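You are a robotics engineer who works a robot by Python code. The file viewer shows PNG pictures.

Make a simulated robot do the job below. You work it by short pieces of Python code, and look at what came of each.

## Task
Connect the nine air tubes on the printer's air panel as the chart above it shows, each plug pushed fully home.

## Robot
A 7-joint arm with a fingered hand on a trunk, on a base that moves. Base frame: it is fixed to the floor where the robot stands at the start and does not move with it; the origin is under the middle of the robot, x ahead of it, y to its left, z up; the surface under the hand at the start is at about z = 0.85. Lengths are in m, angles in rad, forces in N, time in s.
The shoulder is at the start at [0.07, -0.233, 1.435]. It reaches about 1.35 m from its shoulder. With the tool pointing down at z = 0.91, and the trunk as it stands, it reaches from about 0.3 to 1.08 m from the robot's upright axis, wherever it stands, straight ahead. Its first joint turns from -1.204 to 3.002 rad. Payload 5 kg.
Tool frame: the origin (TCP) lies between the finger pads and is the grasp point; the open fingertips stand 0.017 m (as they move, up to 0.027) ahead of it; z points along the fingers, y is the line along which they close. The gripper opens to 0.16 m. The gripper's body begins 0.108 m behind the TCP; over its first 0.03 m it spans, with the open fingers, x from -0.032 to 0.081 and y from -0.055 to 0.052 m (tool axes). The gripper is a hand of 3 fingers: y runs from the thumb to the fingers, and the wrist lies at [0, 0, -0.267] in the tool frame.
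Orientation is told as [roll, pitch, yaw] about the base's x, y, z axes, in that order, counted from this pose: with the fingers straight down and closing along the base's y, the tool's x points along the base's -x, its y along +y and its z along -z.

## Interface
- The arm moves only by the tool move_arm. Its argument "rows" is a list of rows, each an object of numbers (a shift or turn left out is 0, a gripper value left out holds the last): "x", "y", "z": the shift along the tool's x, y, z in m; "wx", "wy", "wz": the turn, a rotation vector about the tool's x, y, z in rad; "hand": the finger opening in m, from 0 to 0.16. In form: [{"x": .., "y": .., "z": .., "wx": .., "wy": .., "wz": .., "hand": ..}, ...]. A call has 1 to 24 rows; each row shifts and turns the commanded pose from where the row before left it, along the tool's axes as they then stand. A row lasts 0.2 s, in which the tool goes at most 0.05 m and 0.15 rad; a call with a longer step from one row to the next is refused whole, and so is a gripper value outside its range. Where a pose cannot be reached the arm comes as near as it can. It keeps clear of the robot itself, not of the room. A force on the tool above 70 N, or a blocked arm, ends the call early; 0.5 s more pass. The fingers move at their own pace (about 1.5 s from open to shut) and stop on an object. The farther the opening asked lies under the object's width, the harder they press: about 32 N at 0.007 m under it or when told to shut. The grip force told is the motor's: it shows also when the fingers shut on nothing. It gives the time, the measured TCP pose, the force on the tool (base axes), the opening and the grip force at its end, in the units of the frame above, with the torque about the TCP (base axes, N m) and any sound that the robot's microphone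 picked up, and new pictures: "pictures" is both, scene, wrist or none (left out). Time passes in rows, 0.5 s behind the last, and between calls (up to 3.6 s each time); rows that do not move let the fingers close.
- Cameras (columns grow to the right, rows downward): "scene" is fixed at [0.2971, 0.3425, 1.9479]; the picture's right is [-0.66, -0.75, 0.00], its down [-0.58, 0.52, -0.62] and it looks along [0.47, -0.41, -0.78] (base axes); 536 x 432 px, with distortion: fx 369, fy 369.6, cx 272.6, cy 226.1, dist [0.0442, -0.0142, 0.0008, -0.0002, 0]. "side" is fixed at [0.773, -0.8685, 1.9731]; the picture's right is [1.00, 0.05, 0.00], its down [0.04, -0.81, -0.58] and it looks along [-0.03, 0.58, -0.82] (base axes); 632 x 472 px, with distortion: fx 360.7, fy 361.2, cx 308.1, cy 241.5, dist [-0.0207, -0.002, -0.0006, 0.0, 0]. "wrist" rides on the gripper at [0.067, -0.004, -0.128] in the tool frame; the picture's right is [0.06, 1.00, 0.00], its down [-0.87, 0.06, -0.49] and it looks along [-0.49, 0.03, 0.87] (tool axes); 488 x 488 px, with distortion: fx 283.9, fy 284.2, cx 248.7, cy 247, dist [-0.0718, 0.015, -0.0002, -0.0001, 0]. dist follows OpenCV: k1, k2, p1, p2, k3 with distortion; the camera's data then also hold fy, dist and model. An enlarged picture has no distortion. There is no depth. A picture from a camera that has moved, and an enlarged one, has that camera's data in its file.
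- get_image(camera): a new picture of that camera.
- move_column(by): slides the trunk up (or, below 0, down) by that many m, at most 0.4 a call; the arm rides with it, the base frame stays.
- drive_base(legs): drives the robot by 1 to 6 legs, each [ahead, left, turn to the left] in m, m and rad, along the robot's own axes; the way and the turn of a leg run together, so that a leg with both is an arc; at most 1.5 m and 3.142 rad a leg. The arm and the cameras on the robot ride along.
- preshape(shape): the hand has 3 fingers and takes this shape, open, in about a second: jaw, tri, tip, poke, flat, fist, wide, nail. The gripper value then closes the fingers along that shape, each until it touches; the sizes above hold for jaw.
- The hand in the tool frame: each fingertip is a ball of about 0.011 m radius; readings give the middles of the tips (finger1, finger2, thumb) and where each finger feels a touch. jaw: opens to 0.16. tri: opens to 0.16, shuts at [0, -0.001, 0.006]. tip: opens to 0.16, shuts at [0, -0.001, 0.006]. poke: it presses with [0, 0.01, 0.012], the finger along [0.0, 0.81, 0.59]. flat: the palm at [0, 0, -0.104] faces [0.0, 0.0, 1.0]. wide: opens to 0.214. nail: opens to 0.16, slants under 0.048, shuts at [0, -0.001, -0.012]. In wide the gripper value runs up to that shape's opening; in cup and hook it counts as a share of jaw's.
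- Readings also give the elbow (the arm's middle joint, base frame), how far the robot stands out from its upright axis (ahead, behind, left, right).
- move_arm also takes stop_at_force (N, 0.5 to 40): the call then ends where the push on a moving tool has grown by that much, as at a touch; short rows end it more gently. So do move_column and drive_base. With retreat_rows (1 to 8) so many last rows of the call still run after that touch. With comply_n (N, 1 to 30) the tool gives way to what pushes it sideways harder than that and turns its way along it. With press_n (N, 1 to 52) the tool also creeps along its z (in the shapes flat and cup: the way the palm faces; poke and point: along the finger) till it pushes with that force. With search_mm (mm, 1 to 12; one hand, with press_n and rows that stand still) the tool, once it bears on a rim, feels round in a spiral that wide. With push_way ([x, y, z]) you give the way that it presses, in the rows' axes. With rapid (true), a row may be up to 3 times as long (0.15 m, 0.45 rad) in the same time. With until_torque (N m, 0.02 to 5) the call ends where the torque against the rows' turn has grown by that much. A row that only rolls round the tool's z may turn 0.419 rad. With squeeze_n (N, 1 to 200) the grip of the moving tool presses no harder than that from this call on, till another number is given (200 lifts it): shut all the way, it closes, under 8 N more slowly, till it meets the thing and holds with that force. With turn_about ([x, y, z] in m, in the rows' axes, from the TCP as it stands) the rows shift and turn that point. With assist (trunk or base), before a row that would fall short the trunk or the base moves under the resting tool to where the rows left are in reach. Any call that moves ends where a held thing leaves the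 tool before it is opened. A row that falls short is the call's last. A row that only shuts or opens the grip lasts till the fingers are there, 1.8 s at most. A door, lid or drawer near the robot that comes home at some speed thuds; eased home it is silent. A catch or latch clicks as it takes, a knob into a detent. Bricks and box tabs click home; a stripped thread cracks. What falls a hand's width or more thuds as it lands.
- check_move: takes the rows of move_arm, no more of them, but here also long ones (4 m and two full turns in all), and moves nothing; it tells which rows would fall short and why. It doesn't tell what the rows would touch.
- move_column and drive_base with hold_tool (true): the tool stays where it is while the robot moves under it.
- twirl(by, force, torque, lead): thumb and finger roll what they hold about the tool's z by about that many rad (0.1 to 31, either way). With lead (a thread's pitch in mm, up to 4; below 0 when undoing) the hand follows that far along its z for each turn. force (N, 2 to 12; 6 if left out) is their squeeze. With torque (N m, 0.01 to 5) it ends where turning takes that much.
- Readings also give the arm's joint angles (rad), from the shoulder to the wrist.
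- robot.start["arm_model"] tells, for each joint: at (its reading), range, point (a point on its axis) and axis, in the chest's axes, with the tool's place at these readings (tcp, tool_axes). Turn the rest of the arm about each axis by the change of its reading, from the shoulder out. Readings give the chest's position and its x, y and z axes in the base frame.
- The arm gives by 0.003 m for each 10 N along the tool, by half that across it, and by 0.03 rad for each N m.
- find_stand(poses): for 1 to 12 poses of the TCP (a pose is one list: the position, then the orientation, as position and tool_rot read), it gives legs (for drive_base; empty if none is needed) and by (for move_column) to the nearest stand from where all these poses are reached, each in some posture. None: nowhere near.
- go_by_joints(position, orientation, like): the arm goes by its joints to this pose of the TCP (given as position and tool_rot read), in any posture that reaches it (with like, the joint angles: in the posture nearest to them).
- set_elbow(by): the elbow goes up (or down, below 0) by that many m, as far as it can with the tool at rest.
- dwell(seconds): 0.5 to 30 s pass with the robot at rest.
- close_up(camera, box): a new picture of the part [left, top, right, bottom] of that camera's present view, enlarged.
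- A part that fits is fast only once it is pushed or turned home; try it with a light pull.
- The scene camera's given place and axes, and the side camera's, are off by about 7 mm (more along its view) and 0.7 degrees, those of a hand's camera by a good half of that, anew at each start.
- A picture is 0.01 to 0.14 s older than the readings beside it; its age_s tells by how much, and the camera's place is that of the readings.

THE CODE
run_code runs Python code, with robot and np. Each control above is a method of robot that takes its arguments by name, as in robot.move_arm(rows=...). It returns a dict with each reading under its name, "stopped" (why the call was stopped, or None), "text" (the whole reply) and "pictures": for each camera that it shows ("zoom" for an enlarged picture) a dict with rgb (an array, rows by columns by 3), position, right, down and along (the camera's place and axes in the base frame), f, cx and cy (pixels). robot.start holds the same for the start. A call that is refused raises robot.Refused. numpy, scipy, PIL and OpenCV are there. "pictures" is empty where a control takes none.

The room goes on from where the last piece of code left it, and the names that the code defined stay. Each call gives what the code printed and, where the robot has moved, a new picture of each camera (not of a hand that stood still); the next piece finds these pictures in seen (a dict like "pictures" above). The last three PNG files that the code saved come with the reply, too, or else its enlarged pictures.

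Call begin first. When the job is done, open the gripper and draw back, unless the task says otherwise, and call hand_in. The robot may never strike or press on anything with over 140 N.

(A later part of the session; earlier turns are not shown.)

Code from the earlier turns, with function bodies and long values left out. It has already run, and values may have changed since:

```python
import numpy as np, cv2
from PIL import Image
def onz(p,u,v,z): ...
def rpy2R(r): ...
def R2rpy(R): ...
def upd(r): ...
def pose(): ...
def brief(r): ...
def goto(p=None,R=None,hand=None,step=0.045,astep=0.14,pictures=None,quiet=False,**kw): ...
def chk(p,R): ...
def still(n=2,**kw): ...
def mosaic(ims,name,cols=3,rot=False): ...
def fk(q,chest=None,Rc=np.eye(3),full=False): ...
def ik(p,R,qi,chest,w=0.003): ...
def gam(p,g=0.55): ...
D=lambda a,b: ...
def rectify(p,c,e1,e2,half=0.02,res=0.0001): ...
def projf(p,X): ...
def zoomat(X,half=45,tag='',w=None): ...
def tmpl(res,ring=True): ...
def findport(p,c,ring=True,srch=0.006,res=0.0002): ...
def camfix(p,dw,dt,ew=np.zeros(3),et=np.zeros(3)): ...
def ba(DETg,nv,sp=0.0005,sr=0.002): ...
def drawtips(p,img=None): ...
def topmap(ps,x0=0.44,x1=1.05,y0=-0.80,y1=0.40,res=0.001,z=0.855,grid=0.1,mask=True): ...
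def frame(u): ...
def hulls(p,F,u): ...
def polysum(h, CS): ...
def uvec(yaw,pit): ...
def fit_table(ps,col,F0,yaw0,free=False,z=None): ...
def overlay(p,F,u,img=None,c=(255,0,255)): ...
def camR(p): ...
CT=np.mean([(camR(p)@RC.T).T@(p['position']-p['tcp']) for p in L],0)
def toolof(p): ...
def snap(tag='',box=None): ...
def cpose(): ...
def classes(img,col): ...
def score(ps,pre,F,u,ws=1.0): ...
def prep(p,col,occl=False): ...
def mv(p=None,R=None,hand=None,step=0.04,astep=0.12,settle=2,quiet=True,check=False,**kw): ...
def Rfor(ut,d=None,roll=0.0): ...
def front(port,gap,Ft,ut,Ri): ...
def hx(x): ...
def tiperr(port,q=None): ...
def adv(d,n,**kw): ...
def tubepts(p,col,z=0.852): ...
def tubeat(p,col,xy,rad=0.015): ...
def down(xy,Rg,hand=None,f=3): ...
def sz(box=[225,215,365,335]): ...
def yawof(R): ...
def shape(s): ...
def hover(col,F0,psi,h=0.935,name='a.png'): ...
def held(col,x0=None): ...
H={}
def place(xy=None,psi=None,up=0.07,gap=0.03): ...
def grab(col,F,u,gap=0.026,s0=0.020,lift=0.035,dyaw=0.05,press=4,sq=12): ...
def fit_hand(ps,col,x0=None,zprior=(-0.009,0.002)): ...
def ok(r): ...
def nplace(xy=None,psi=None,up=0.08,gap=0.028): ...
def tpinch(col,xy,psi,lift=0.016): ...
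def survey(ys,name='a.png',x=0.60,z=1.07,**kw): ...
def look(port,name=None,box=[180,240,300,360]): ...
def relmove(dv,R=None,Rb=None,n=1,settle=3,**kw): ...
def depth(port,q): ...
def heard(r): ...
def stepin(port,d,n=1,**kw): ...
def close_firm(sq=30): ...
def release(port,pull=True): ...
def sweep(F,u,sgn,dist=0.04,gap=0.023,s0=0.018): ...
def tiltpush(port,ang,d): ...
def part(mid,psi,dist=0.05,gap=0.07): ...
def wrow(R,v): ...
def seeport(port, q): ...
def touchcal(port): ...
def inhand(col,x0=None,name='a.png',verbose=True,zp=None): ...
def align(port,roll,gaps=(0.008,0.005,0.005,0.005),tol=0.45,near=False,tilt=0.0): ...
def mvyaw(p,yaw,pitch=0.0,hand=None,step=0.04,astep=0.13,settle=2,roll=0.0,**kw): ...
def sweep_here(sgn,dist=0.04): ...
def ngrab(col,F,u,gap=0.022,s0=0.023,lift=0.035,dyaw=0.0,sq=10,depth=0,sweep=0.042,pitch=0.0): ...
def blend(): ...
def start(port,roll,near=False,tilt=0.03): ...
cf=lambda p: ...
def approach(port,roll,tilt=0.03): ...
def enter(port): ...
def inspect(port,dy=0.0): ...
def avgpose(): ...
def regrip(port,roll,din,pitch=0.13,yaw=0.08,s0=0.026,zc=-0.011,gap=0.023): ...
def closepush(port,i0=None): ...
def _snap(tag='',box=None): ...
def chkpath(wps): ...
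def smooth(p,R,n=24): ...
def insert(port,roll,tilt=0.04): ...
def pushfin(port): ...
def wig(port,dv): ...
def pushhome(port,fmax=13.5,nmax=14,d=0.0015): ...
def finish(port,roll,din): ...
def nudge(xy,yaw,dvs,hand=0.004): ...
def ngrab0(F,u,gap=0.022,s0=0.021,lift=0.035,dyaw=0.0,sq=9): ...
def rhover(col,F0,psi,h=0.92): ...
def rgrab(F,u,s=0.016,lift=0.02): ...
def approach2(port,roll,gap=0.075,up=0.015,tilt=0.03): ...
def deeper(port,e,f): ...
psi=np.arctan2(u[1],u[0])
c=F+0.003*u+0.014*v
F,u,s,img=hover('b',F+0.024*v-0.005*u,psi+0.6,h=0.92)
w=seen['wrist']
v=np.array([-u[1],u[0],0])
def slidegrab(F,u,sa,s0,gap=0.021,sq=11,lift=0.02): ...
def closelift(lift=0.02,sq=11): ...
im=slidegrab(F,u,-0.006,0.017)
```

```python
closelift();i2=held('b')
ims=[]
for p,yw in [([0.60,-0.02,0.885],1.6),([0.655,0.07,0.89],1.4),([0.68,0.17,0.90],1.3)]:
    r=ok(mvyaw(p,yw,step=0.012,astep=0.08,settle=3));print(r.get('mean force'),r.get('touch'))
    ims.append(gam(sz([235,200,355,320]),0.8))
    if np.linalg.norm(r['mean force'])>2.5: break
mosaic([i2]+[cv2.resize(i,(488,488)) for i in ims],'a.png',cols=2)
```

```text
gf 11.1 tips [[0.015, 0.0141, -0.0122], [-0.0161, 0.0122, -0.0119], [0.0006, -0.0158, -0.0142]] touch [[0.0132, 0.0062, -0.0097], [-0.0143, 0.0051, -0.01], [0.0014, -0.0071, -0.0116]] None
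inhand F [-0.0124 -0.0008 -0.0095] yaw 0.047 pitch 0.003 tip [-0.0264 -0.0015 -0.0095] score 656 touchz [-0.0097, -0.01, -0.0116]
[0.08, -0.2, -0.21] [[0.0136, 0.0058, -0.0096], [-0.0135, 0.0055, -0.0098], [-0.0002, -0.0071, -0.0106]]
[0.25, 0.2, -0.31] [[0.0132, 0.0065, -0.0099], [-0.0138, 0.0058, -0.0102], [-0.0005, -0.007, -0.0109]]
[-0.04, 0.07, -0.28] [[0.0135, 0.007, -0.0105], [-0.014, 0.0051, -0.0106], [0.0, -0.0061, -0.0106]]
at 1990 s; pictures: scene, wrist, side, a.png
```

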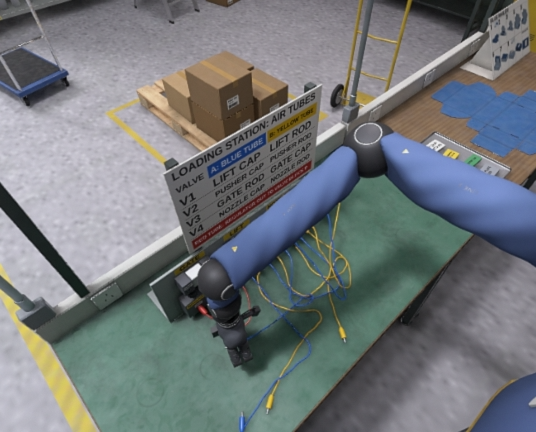

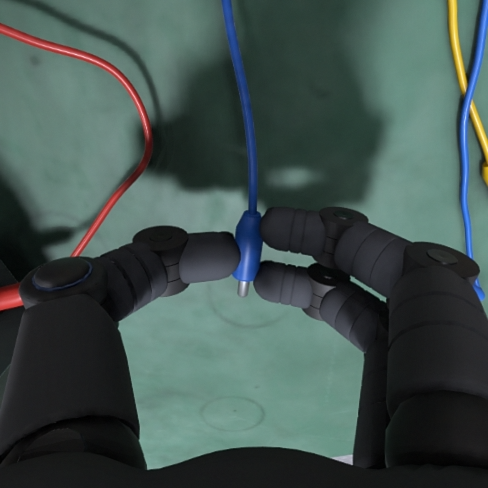

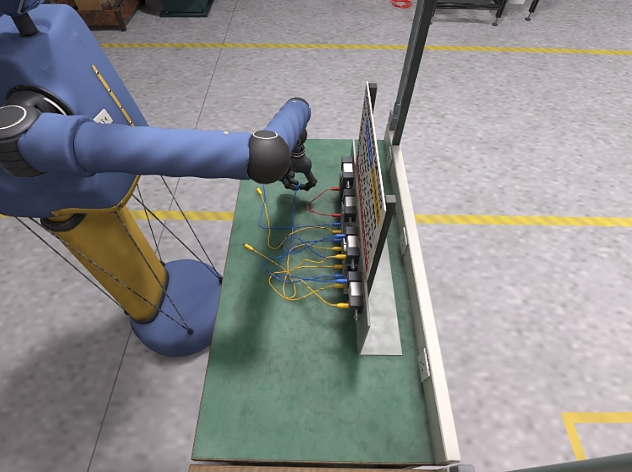

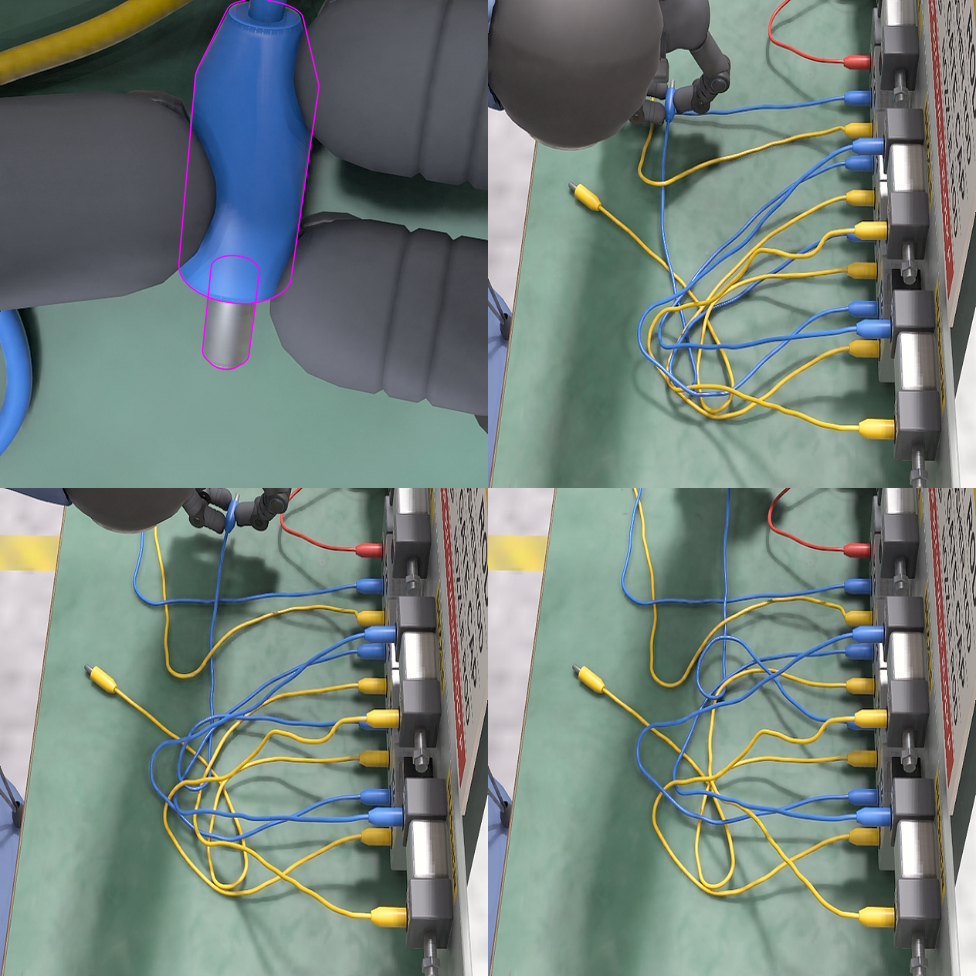

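```python
r=ok(mvyaw([0.68,0.215,0.90],1.3,step=0.012,settle=3));print(r.get('mean force'))
Fw,psi=nplace([0.655,0.19],psi=1.45)
F,u,s,img=hover('b',Fw,psi,h=0.92)
if s>250:
    ngrab0(F,u,s0=0.0222,sq=9);img2=held('b');mosaic([img,img2],'a.png',cols=2)
```

```text
[-0.11, -0.55, -0.27]
placed [0.6547 0.1892 0.8492] [0.6571 0.2015 0.8587] 1.4039241541833882
plug [0.6577 0.1734 0.8565] psi 1.622 score 330
down [0.6622 0.1517 0.8485] [0.0029 0.0005] [0.0, 0.7, 3.1] [[0.0175, 0.0175, -0.0011], [-0.0134, 0.0187, -0.0017], None]
gf 6.0 tips [[0.0149, 0.0121, -0.0119], [-0.0152, 0.0132, -0.0118], [-0.0003, -0.016, -0.0128]] touch [[0.0112, 0.0048, -0.01], [-0.0135, 0.005, -0.0094], [-0.0008, -0.0068, -0.0108]] None
inhand F [-0.0224 -0.0027 -0.0076] yaw 0.129 pitch 0.004 tip [-0.0363 -0.0045 -0.0076] score 509 touchz [-0.01, -0.0094, -0.0108]
at 2010 s; pictures: scene, wrist, side, a.png
```

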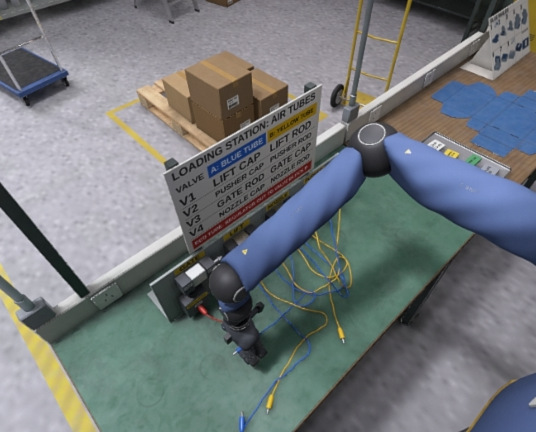

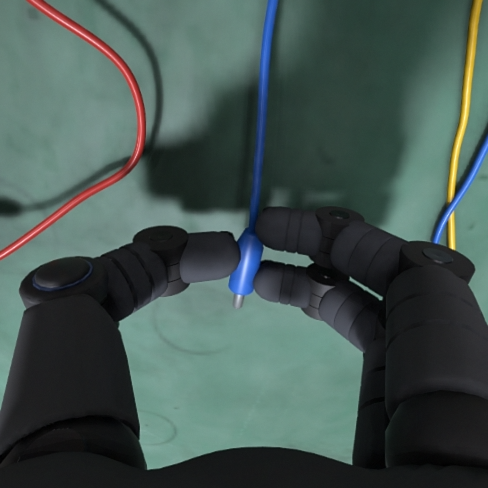

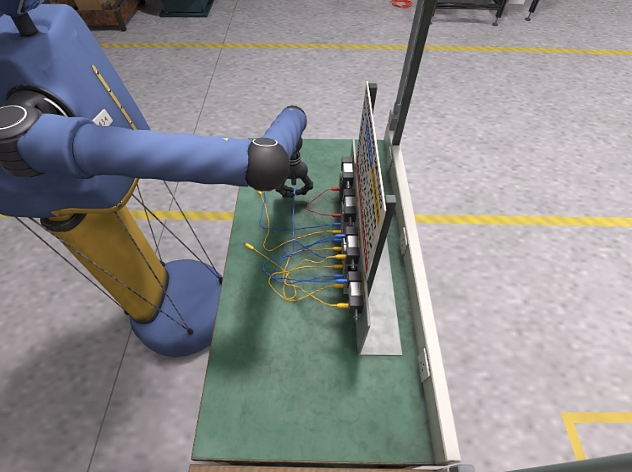

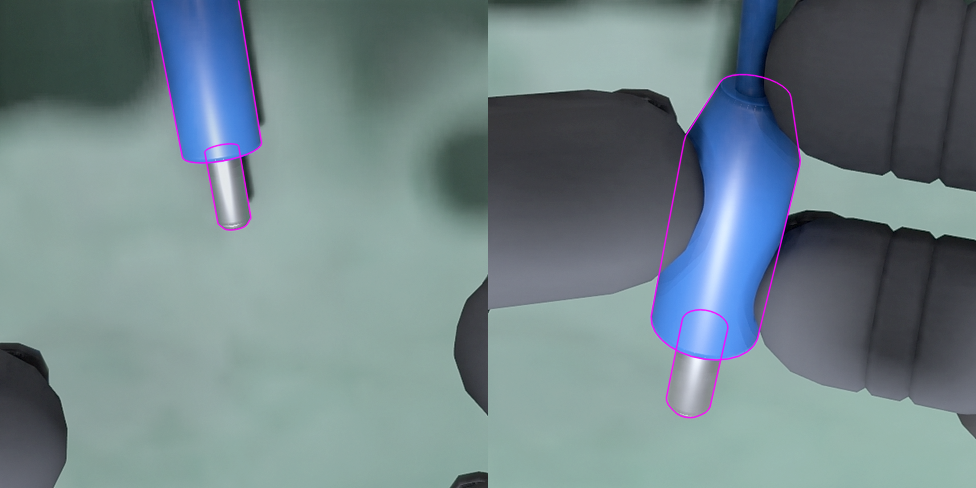

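```python
ok(mvyaw([0.655,0.11,0.96],0.9,step=0.015,astep=0.08,settle=0))
img=approach('GAR',-0.2);mosaic([img],'c.png',cols=1)
```

```text
[1.808, 0.007, -2.063, 1.778, -1.251, 0.127, 1.569] [0.6191, -0.2051, 1.5703]
inhand F [-0.0233 -0.0028 -0.0071] yaw 0.134 pitch -0.045 tip [-0.0371 -0.0047 -0.0078] score 571 touchz [-0.0084, -0.0086, -0.0108]
blend dz -1.3
at 2015 s; pictures: scene, wrist, side, c.png
```

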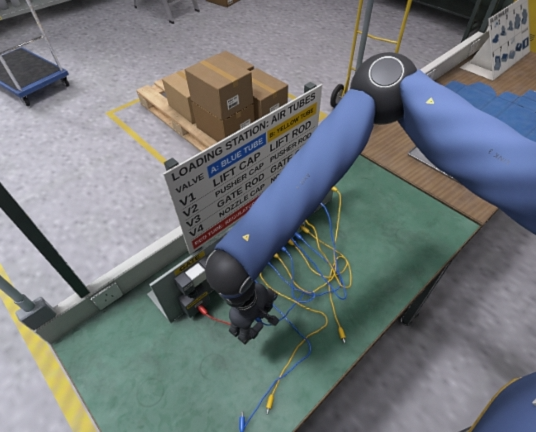

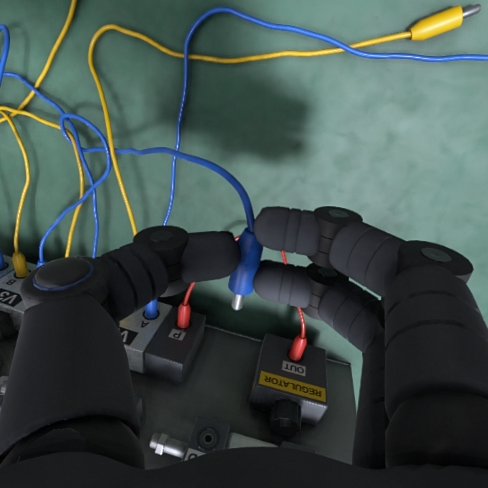

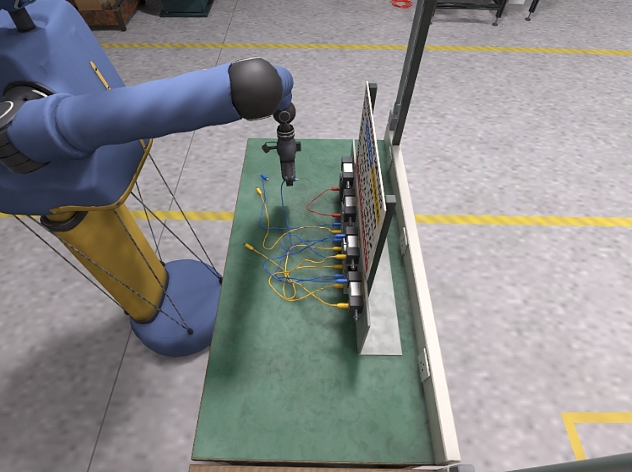

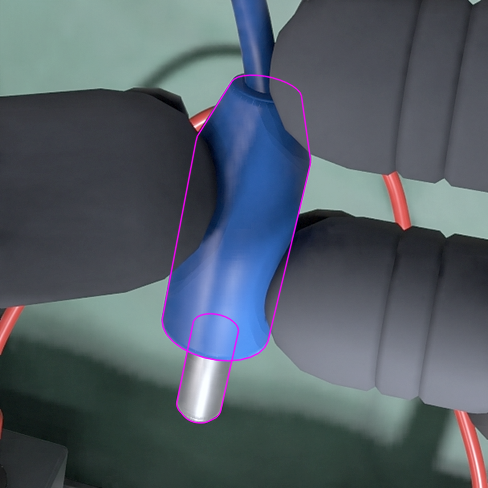

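```python
insert('GAR',-0.2,tilt=0.05)
```

```text
tip [-12.73   0.82   0.74] off [-0.1 -1.  -0. ] sc 0.84 dir [0.999 0.002 0.048] [0.17, -0.54, -0.64]
tip [-8.18  0.25 -1.04] off [ 0.1 -0.6  0.1] sc 0.81 dir [ 0.999 -0.007  0.046] [0.42, -0.21, -0.35]
tip [-5.06  0.87 -0.91] off [-0.2 -0.2 -0.2] sc 0.78 dir [0.999 0.003 0.053] [-0.52, 0.12, -0.5]
tip [-5.69  0.78  0.96] off [0.1 1.  0. ] sc 0.80 dir [0.999 0.002 0.054] [-0.42, -0.1, -0.38]
tip [-4.8  -0.11  0.78] off [ 0.4 -0.6  0.4] sc 0.76 dir [0.999 0.003 0.052] [-0.47, -0.26, -0.15]
d [ 3.1  0.9 -0.8] F [-1.88, -0.48, -0.74] T [-0.05, -0.03, 0.0] gf 8.5  []
deeper [5.8 1.3 0.3] [-3.94, -0.18, -0.7] [0.03, -0.01, 0.01] 9.0
deeper [ 7.1  0.4 -0.7] [-3.15, 0.0, -0.89] [0.01, 0.0, 0.02] 9.4
regrip pose [ 7.7 -0.1 -0.7] [0.25, -0.32, -0.12] None
closed [-0.27, 0.53, 0.44] [-0.02, -0.02, 0.08] 26.5 [[0.0149, 0.0085, -0.012], [-0.0149, 0.0127, -0.0118], [-0.0003, -0.0135, -0.014]] [[0.0081, 0.0038, -0.01], [-0.0142, 0.0068, -0.01], [-0.001, -0.0055, -0.01]]
d [ 8.2  0.5 -0.4] F [-6.3  2.3  0.9] T [-0.01, -0.09, 0.09] gf 26.3  []
d [ 8.4  0.4 -0.1] F [-9.5  2.8  2.4] T [-0.01, -0.09, 0.11] gf 26.4  []
d [ 7.5 -1.1  1. ] F [-15.1   1.8   0.7] T [0.03, -0.12, 0.12] gf 25.7  []
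d [7.9 1.3 1.1] F [-17.7  -0.5   0.4] T [0.01, -0.11, 0.1] gf 26.0  []
d [8.2 1.2 1. ] F [-19.9   0.3   0.5] T [0.04, -0.15, 0.1] gf 26.1  []
d [9.  0.8 2. ] F [-21.1  -0.2  -0.4] T [0.02, -0.11, 0.06] gf 26.2  []
d [9.1 0.8 2.1] F [-20.6  -0.8  -0.3] T [0.02, -0.15, 0.05] gf 26.5  []
d [9.9 1.7 2.7] F [-20.4  -1.   -0.4] T [0.0, -0.09, 0.07] gf 26.4  []
d [12.9  0.6  2.5] F [-15.3   0.5   0.5] T [-0.03, -0.04, 0.06] gf 26.3  ['heard: snap']
d [15.1  0.2  3.9] F [-13.5   0.5  -0.4] T [0.0, -0.07, 0.07] gf 25.8  []
d [15.3  0.2  4.1] F [-18.5  -0.6   0.1] T [0.03, -0.09, 0.08] gf 25.8  []
snapped True
d [15.   0.   3.9] F [-6.6, 0.65, 2.07] T [-0.02, 0.02, 0.07] gf 26.2  []
d [14.8 -0.1  4. ] F [-2.13, 1.63, 1.45] T [0.0, 0.07, 0.08] gf 26.0  []
d [13.6 -0.1  3.3] F [3.58, 2.71, 0.57] T [-0.01, 0.09, 0.11] gf 25.8  []
at 2052 s; pictures: scene, wrist, side, b.png, a.png
```

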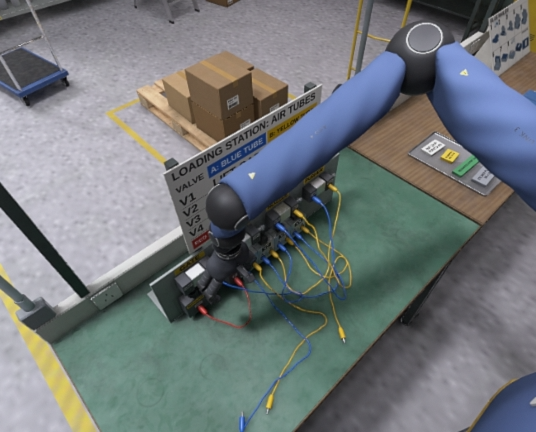

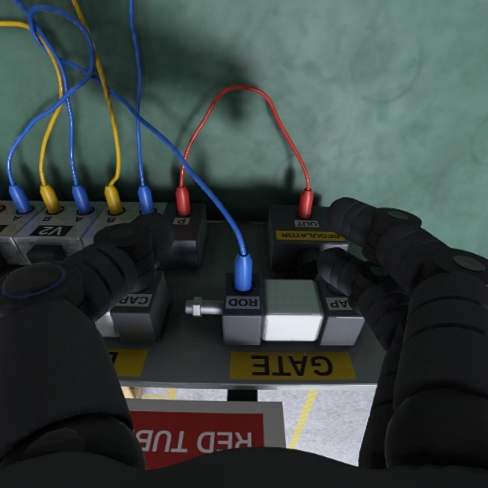

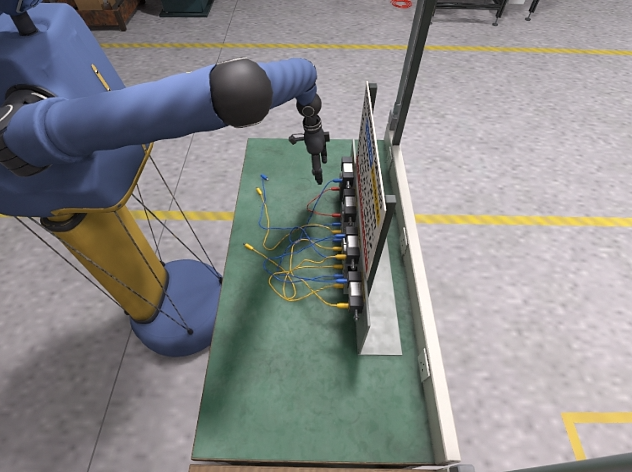

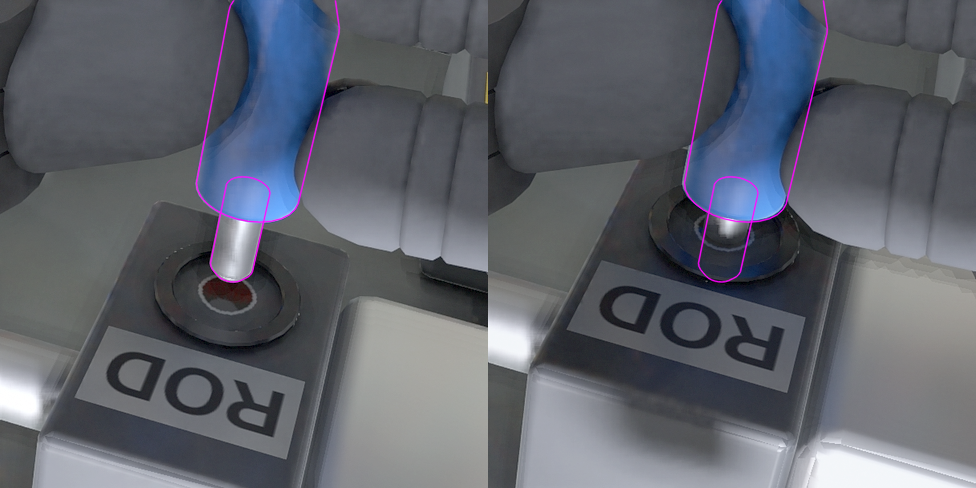

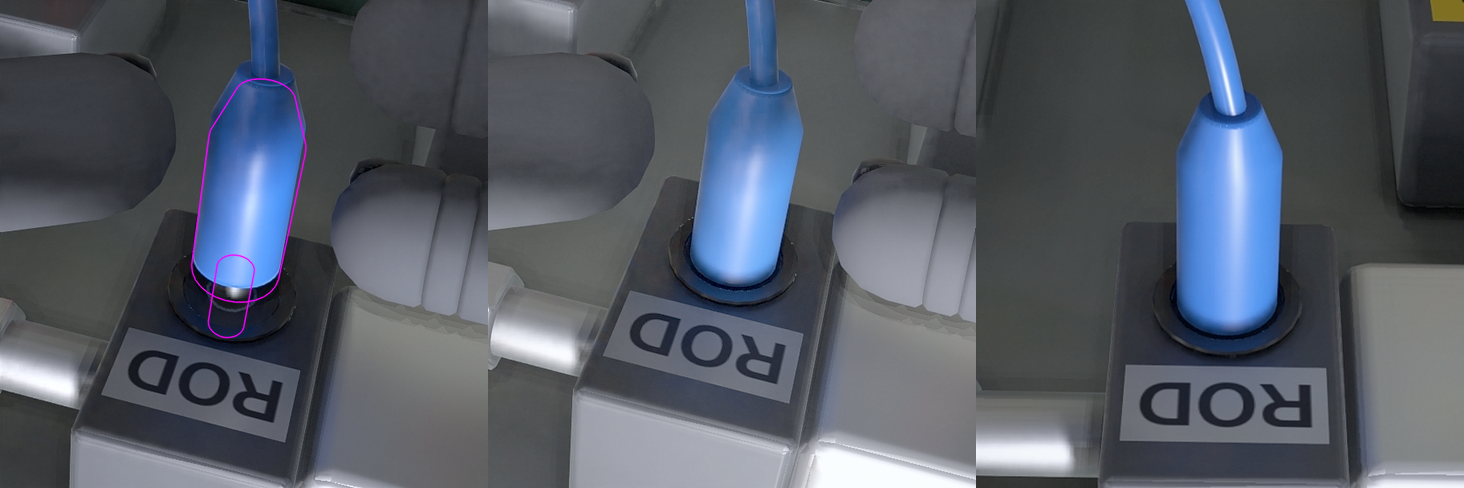

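```python
ok(mvyaw([0.70,0.08,1.13],0,pitch=0.0,hand=0.16,settle=0))
ok(mvyaw([0.62,-0.14,1.10],0,pitch=0.1,hand=0.16,settle=3))
w=snap('w');z=zoomat(np.array([0.67,-0.16,0.87]),115)
Image.fromarray(cv2.resize(gam(z,0.8)[::-1,::-1],(976,976),interpolation=cv2.INTER_CUBIC)).save('b.png')
F,u,s,img=hover('y',[0.487,-0.10],2.5,h=0.92)
```

```text
plug [ 0.4959 -0.095   0.8565] psi 2.590 score 406
at 2062 s; pictures: scene, wrist, side, b.png, a.png
```

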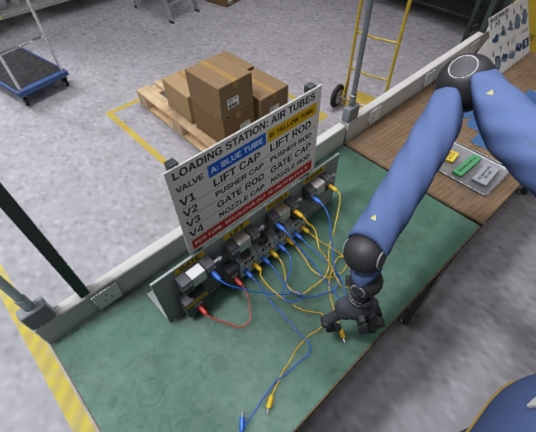

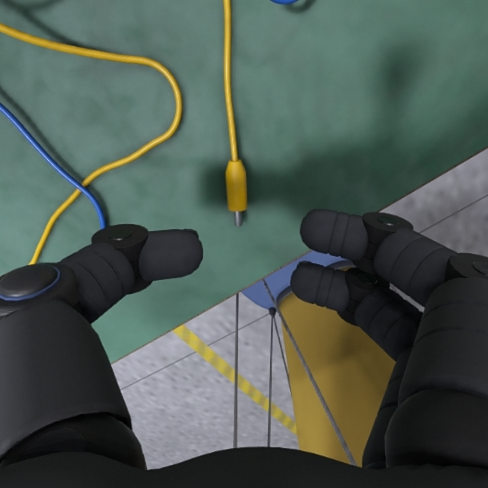

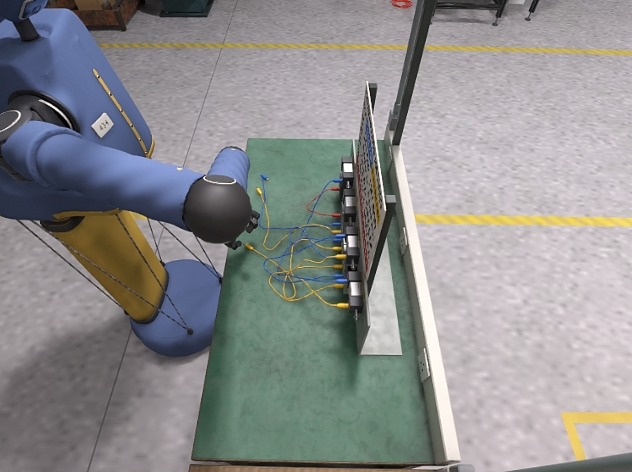

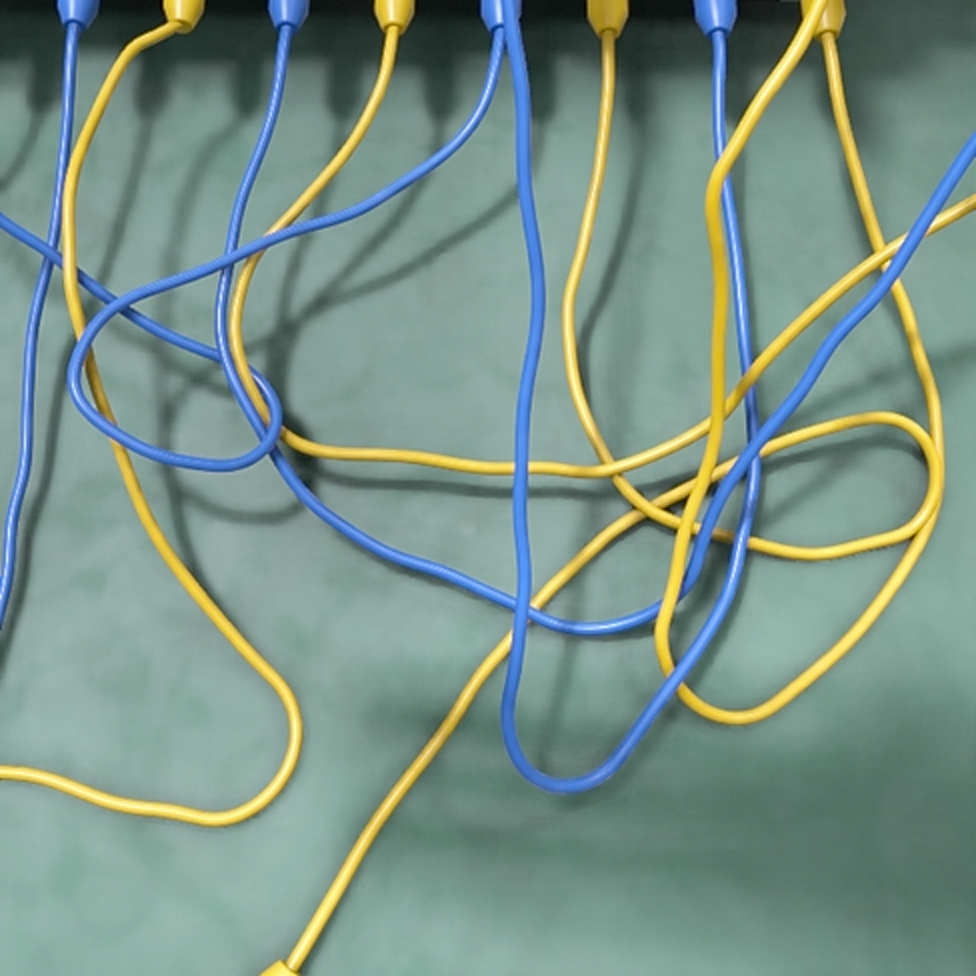

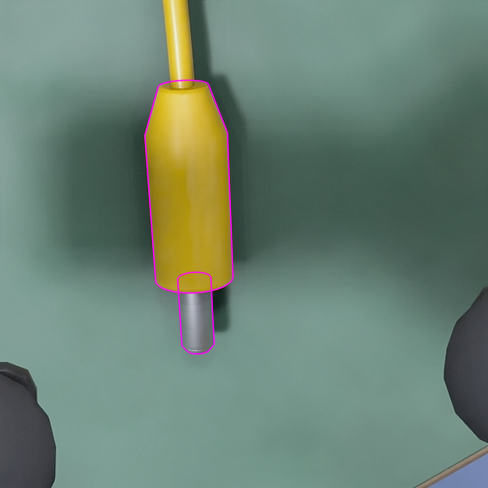

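```python
ngrab0(F,u,s0=0.0175,sq=12,lift=0.03);i2=held('y')
ims=[]
for p,yw in [([0.54,-0.02,0.895],2.1),([0.60,0.08,0.90],1.8),([0.65,0.16,0.915],1.5),([0.68,0.21,0.94],1.3)]:
    r=ok(mvyaw(p,yw,step=0.012,astep=0.08,settle=3));print(r.get('mean force'),r.get('touch'))
    ims.append(gam(sz([235,200,355,320]),0.8))
    if np.linalg.norm(r['mean force'])>1.8: break
mosaic([cv2.resize(i,(488,488)) for i in ims],'a.png',cols=2)
```

```text
down [ 0.5133 -0.1078  0.8498] [ 0.0022 -0.0041] [0.1, 0.1, 5.1] [None, [-0.0163, 0.0183, -0.0022], [-0.0003, -0.023, -0.0021]]
  again [ 0.5094 -0.1055  0.8472] [-0.0018 -0.0018]
gf 12.1 tips [[0.0151, 0.0113, -0.0117], [-0.0146, 0.0142, -0.0126], [-0.0004, -0.0156, -0.0128]] touch [[0.0127, 0.0046, -0.0084], [-0.014, 0.0064, -0.0102], [-0.0022, -0.0074, -0.0093]] None
inhand F [-0.0181 -0.0012 -0.009 ] yaw 0.069 pitch -0.011 tip [-0.032  -0.0021 -0.0092] score 588 touchz [-0.0084, -0.0102, -0.0093]
[0.22, -0.16, -0.5] [[0.0136, 0.005, -0.0084], [-0.015, 0.006, -0.0091], [-0.0015, -0.0068, -0.0106]]
[0.39, -0.29, -0.42] [[0.0125, 0.0056, -0.0094], [-0.0153, 0.0055, -0.01], [-0.0007, -0.0071, -0.01]]
[0.06, 0.2, 0.08] [[0.013, 0.0045, -0.0088], [-0.016, 0.0053, -0.0091], [-0.0008, -0.0074, -0.0105]]
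[0.18, 0.46, -0.35] [[0.0128, 0.0055, -0.0086], [-0.0155, 0.0047, -0.0089], [-0.0014, -0.0067, -0.0101]]
at 2083 s; pictures: scene, wrist, side, a.png
```

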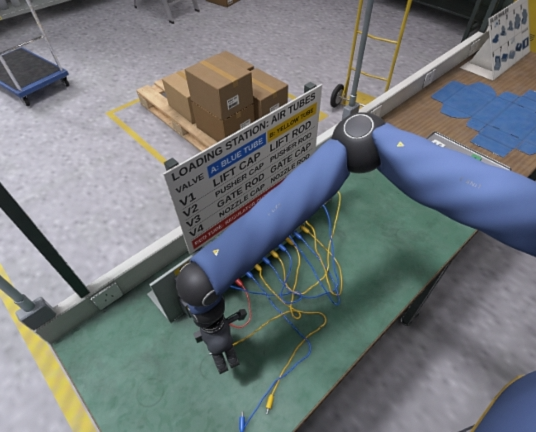

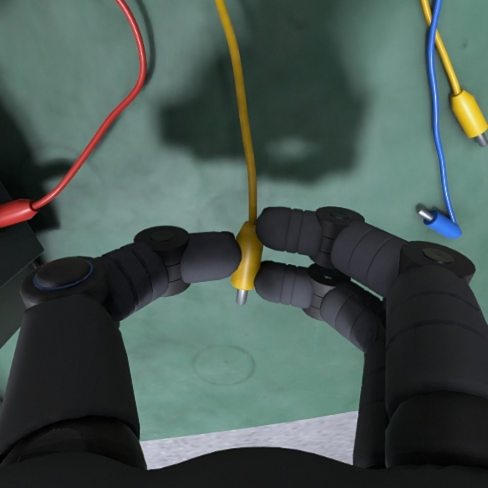

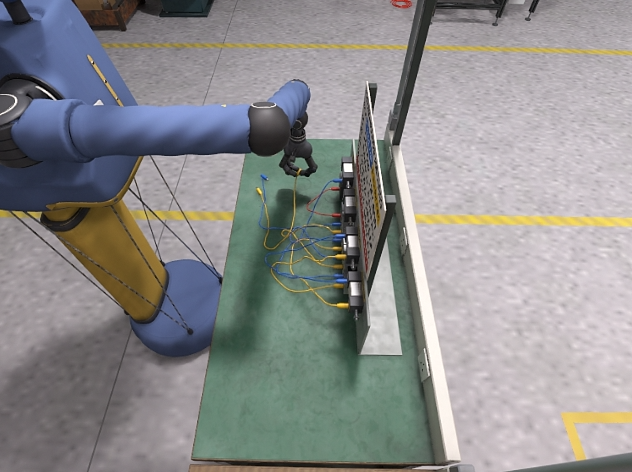

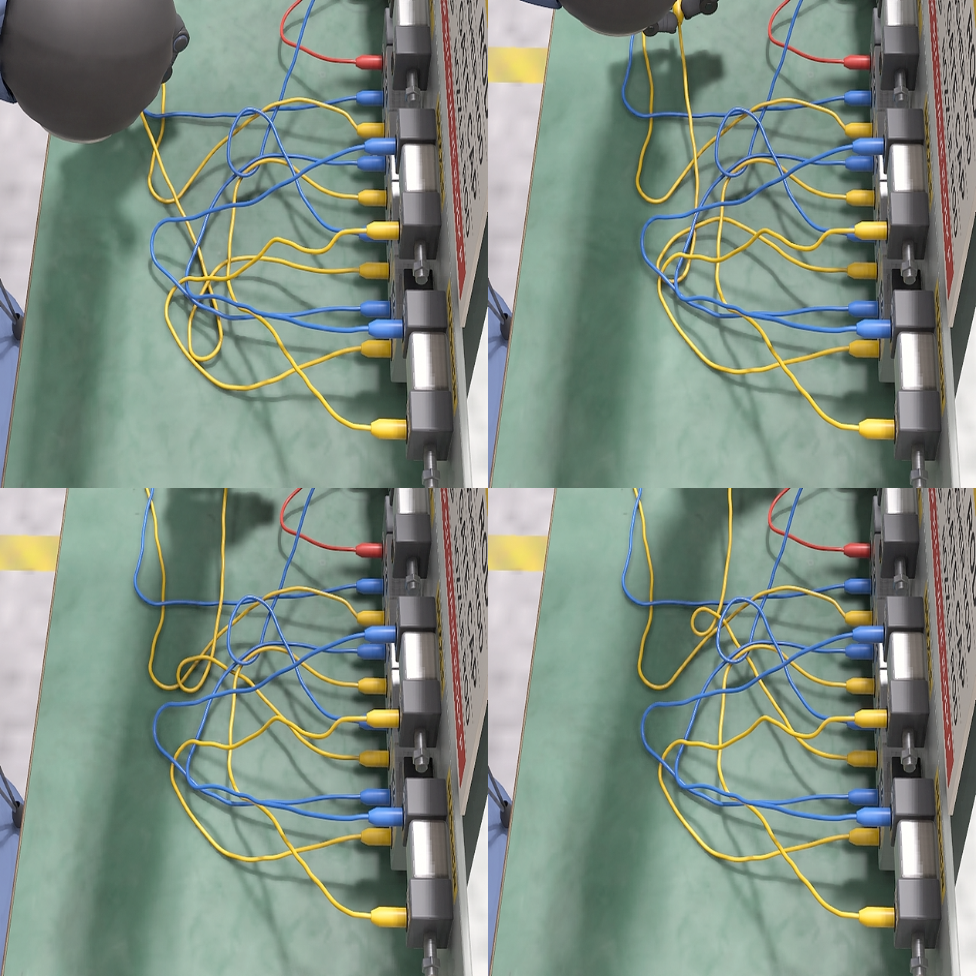

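```python
ims=[gam(sz([270,210,320,260]),0.8)]
for p,yw in [([0.70,0.21,0.99],1.1),([0.73,0.21,1.02],0.9)]:
    r=ok(mvyaw(p,yw,step=0.008,astep=0.06,settle=4));print(r.get('mean force'),r.get('touch'))
    ims.append(gam(sz([275,195,335,255]),0.8))
    if np.linalg.norm(r['mean force'])>1.8: break
mosaic([cv2.resize(i,(488,488)) for i in ims],'a.png',cols=3)
```

```text
[-0.25, -0.05, -0.47] [[0.0123, 0.0042, -0.0094], [-0.015, 0.0046, -0.0092], [-0.0006, -0.0068, -0.0105]]
[0.33, -0.31, -0.59] [[0.0135, 0.0056, -0.0091], [-0.0151, 0.0052, -0.0088], [-0.0018, -0.0067, -0.01]]
at 2088 s; pictures: scene, wrist, side, a.png
```

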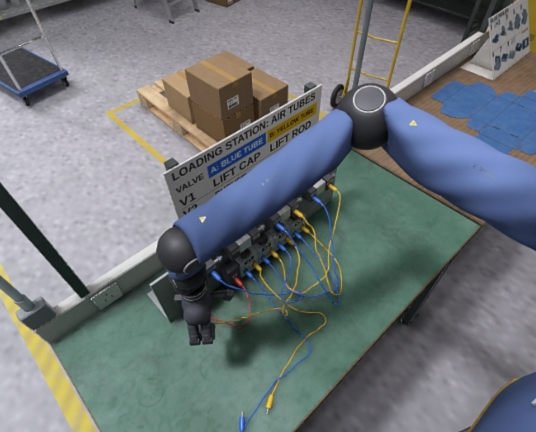

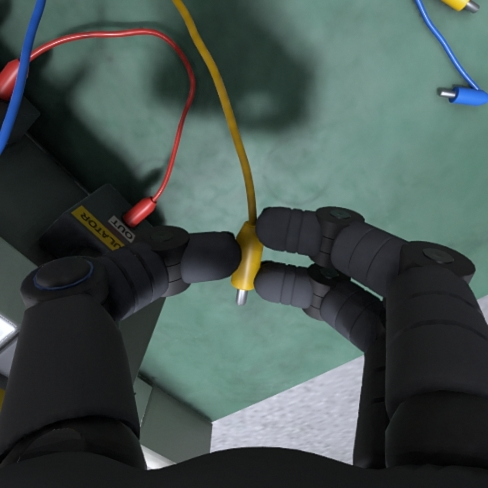

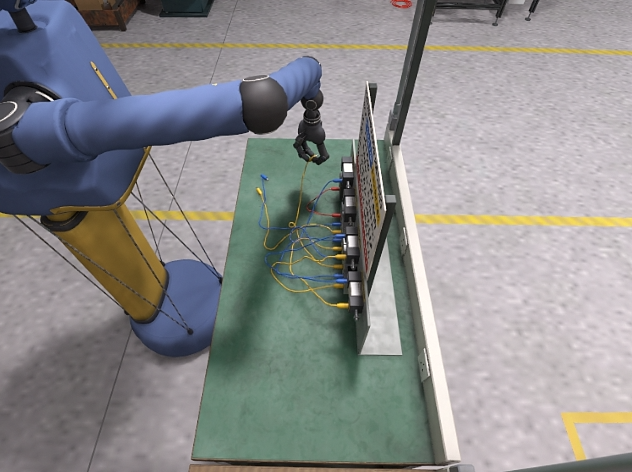

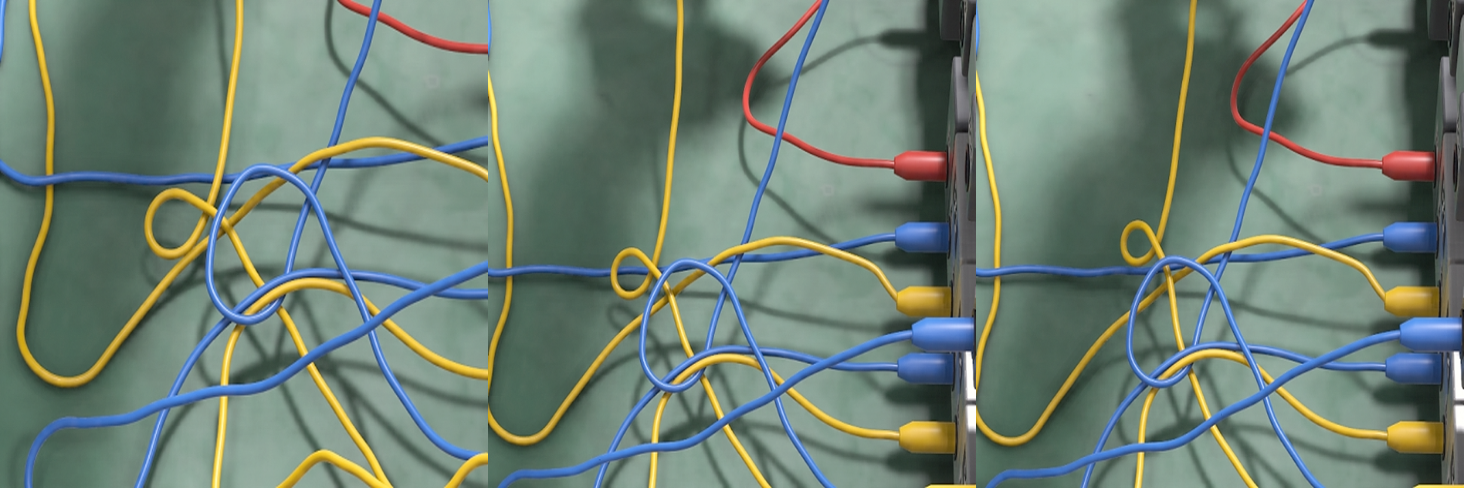

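```python
ok(mvyaw([0.68,0.2,0.93],1.4,step=0.015,settle=0))
Fw,psi=nplace([0.66,0.19],psi=1.5)
upd(robot.dwell(seconds=2))
F,u,s,img=hover('y',Fw,psi,h=0.93)
```

```text
placed [0.6624 0.1887 0.8497] [0.6649 0.2066 0.8587] 1.4320351313580064
plug [0.6631 0.2088 0.8565] psi 1.456 score 305
at 2101 s; pictures: scene, wrist, side, a.png
```

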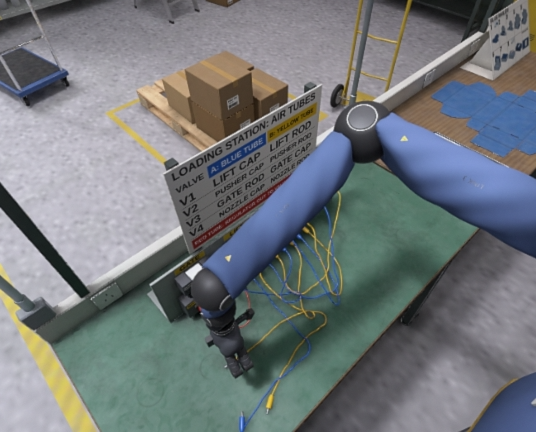

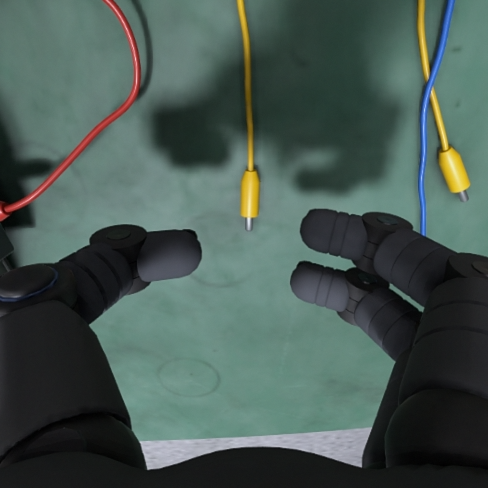

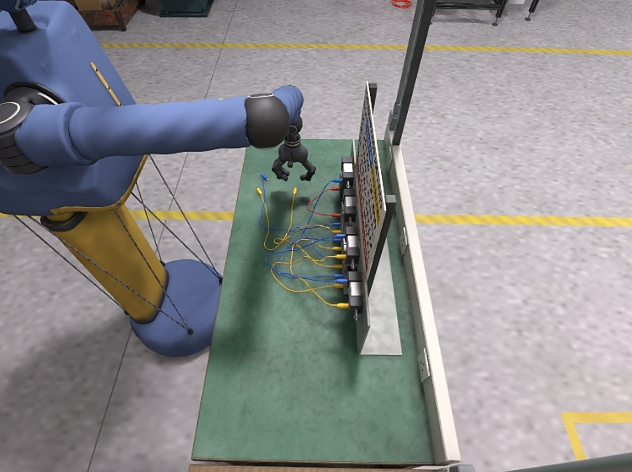

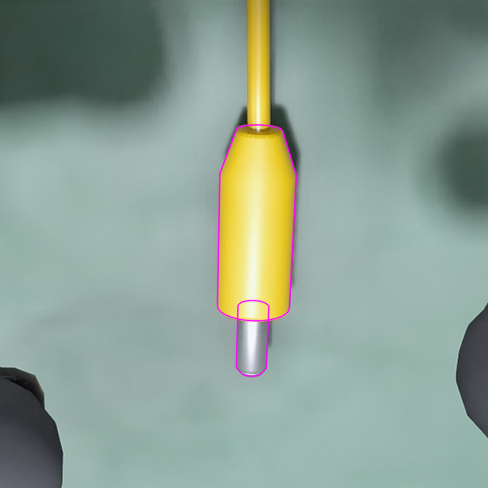

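```python
ngrab0(F,u,s0=0.0218,sq=9);img2=held('y')
if -0.0255<H['Ft'][0]<-0.0198 and abs(H['x'][4])<5:
    ok(mvyaw([0.655,0.18,0.96],0.9,step=0.015,astep=0.08,settle=0))
    img=approach('GAC',-0.3)
    mosaic([img2,img,cv2.resize(gam(sz([265,195,335,265]),0.8),(488,488))],'a.png')
else: mosaic([img2],'a.png',cols=1)
```

```text
down [0.661  0.1862 0.849 ] [-0.0001 -0.0009] [-0.7, -0.2, 4.8] [[0.0149, 0.018, -0.001], [-0.0169, 0.0185, -0.0013], [0.0004, -0.0227, -0.0024]]
gf 6.7 tips [[0.0152, 0.012, -0.0114], [-0.0144, 0.0145, -0.0119], [0.0, -0.0164, -0.0125]] touch [[0.0125, 0.0041, -0.0086], [-0.0142, 0.0048, -0.0097], [-0.0011, -0.0072, -0.0084]] None
inhand F [-0.0217 -0.0017 -0.0078] yaw 0.090 pitch -0.019 tip [-0.0357 -0.003  -0.0081] score 542 touchz [-0.0086, -0.0097, -0.0084]
[1.85, -0.218, -2.11, 1.58, -1.285, 0.302, 1.606] [0.5963, -0.0824, 1.5766]
inhand F [-0.0225 -0.0025 -0.0073] yaw 0.110 pitch -0.106 tip [-0.0364 -0.004  -0.0088] score 552 touchz [-0.0051, -0.0099, -0.0089]
blend dz -1.3
at 2115 s; pictures: scene, wrist, side, a.png
```

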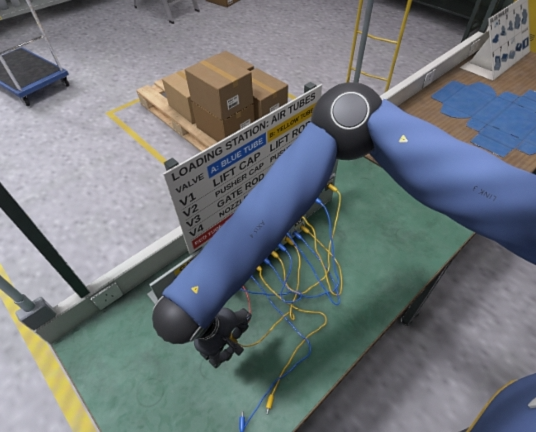

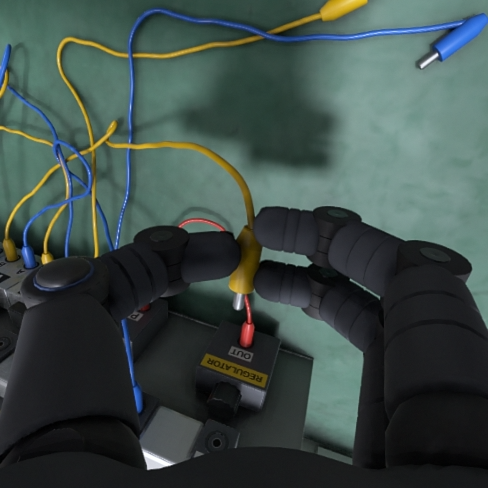

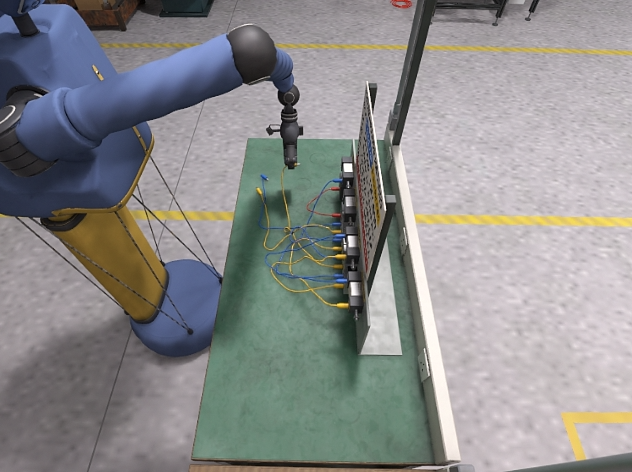

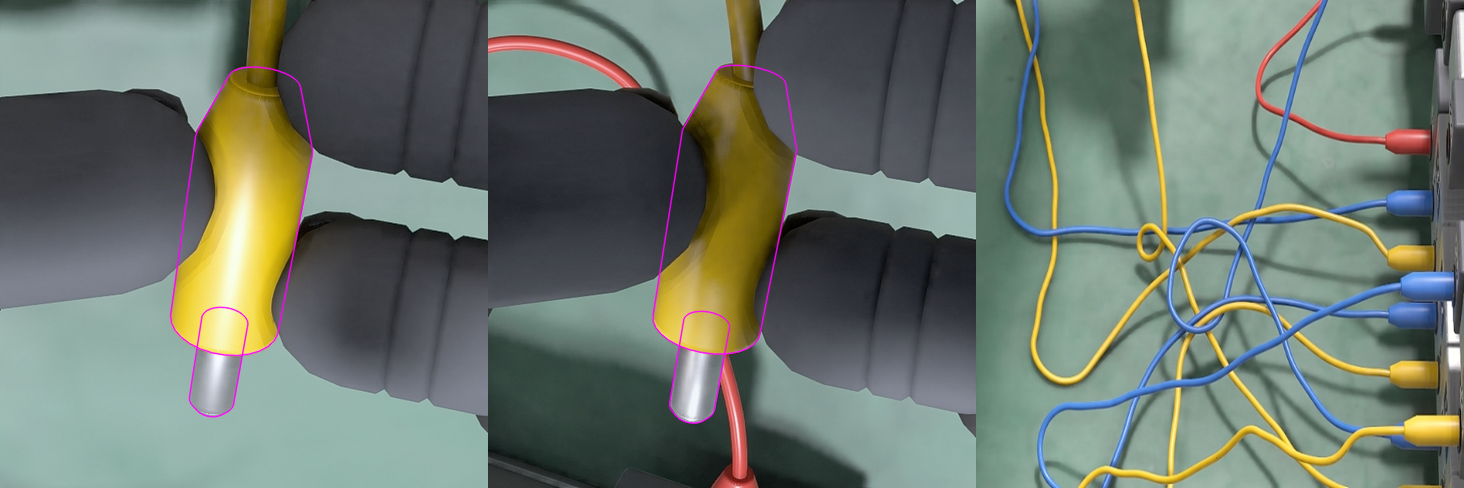

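```python
H['Ft'],H['ut']=hx(H['x']);tip=H['Ft']+0.014*H['ut'];d=tip-CT;H['Ft']=H['Ft']+d/d[2]*(-0.0005)
i1=align('GAC',-0.3,tilt=0.095);print(R2rpy(cpose()[1]))
r,img,e,f=enter('GAC')
mosaic([gam(i1,0.8),gam(img,0.8)],'a.png',cols=2)
```

```text
tip [-12.56   1.52   1.09] off [ 0.   0.2 -0. ] sc 0.85 dir [ 0.995 -0.001  0.098] [0.38, 0.14, -0.38]
tip [-8.3  -1.71  0.27] off [1.  1.2 0.7] sc 0.81 dir [ 0.996 -0.001  0.089] [0.15, -0.51, -0.31]
tip [-4.02 -0.87  0.72] off [-0.1  1.2 -0.3] sc 0.82 dir [ 0.995 -0.001  0.095] [-0.17, 0.15, -0.29]
tip [-4.89 -0.24  0.29] off [ 0.6 -0.5  0.6] sc 0.81 dir [0.995 0.    0.095] [0.18, -0.13, -0.36]
[-0.2963  0.038   0.1005]
d [1.7 0.1 0.9] F [-0.11, -0.1, 0.13] T [0.0, -0.02, 0.0] gf 5.9  []
at 2125 s; pictures: scene, wrist, side, a.png
```

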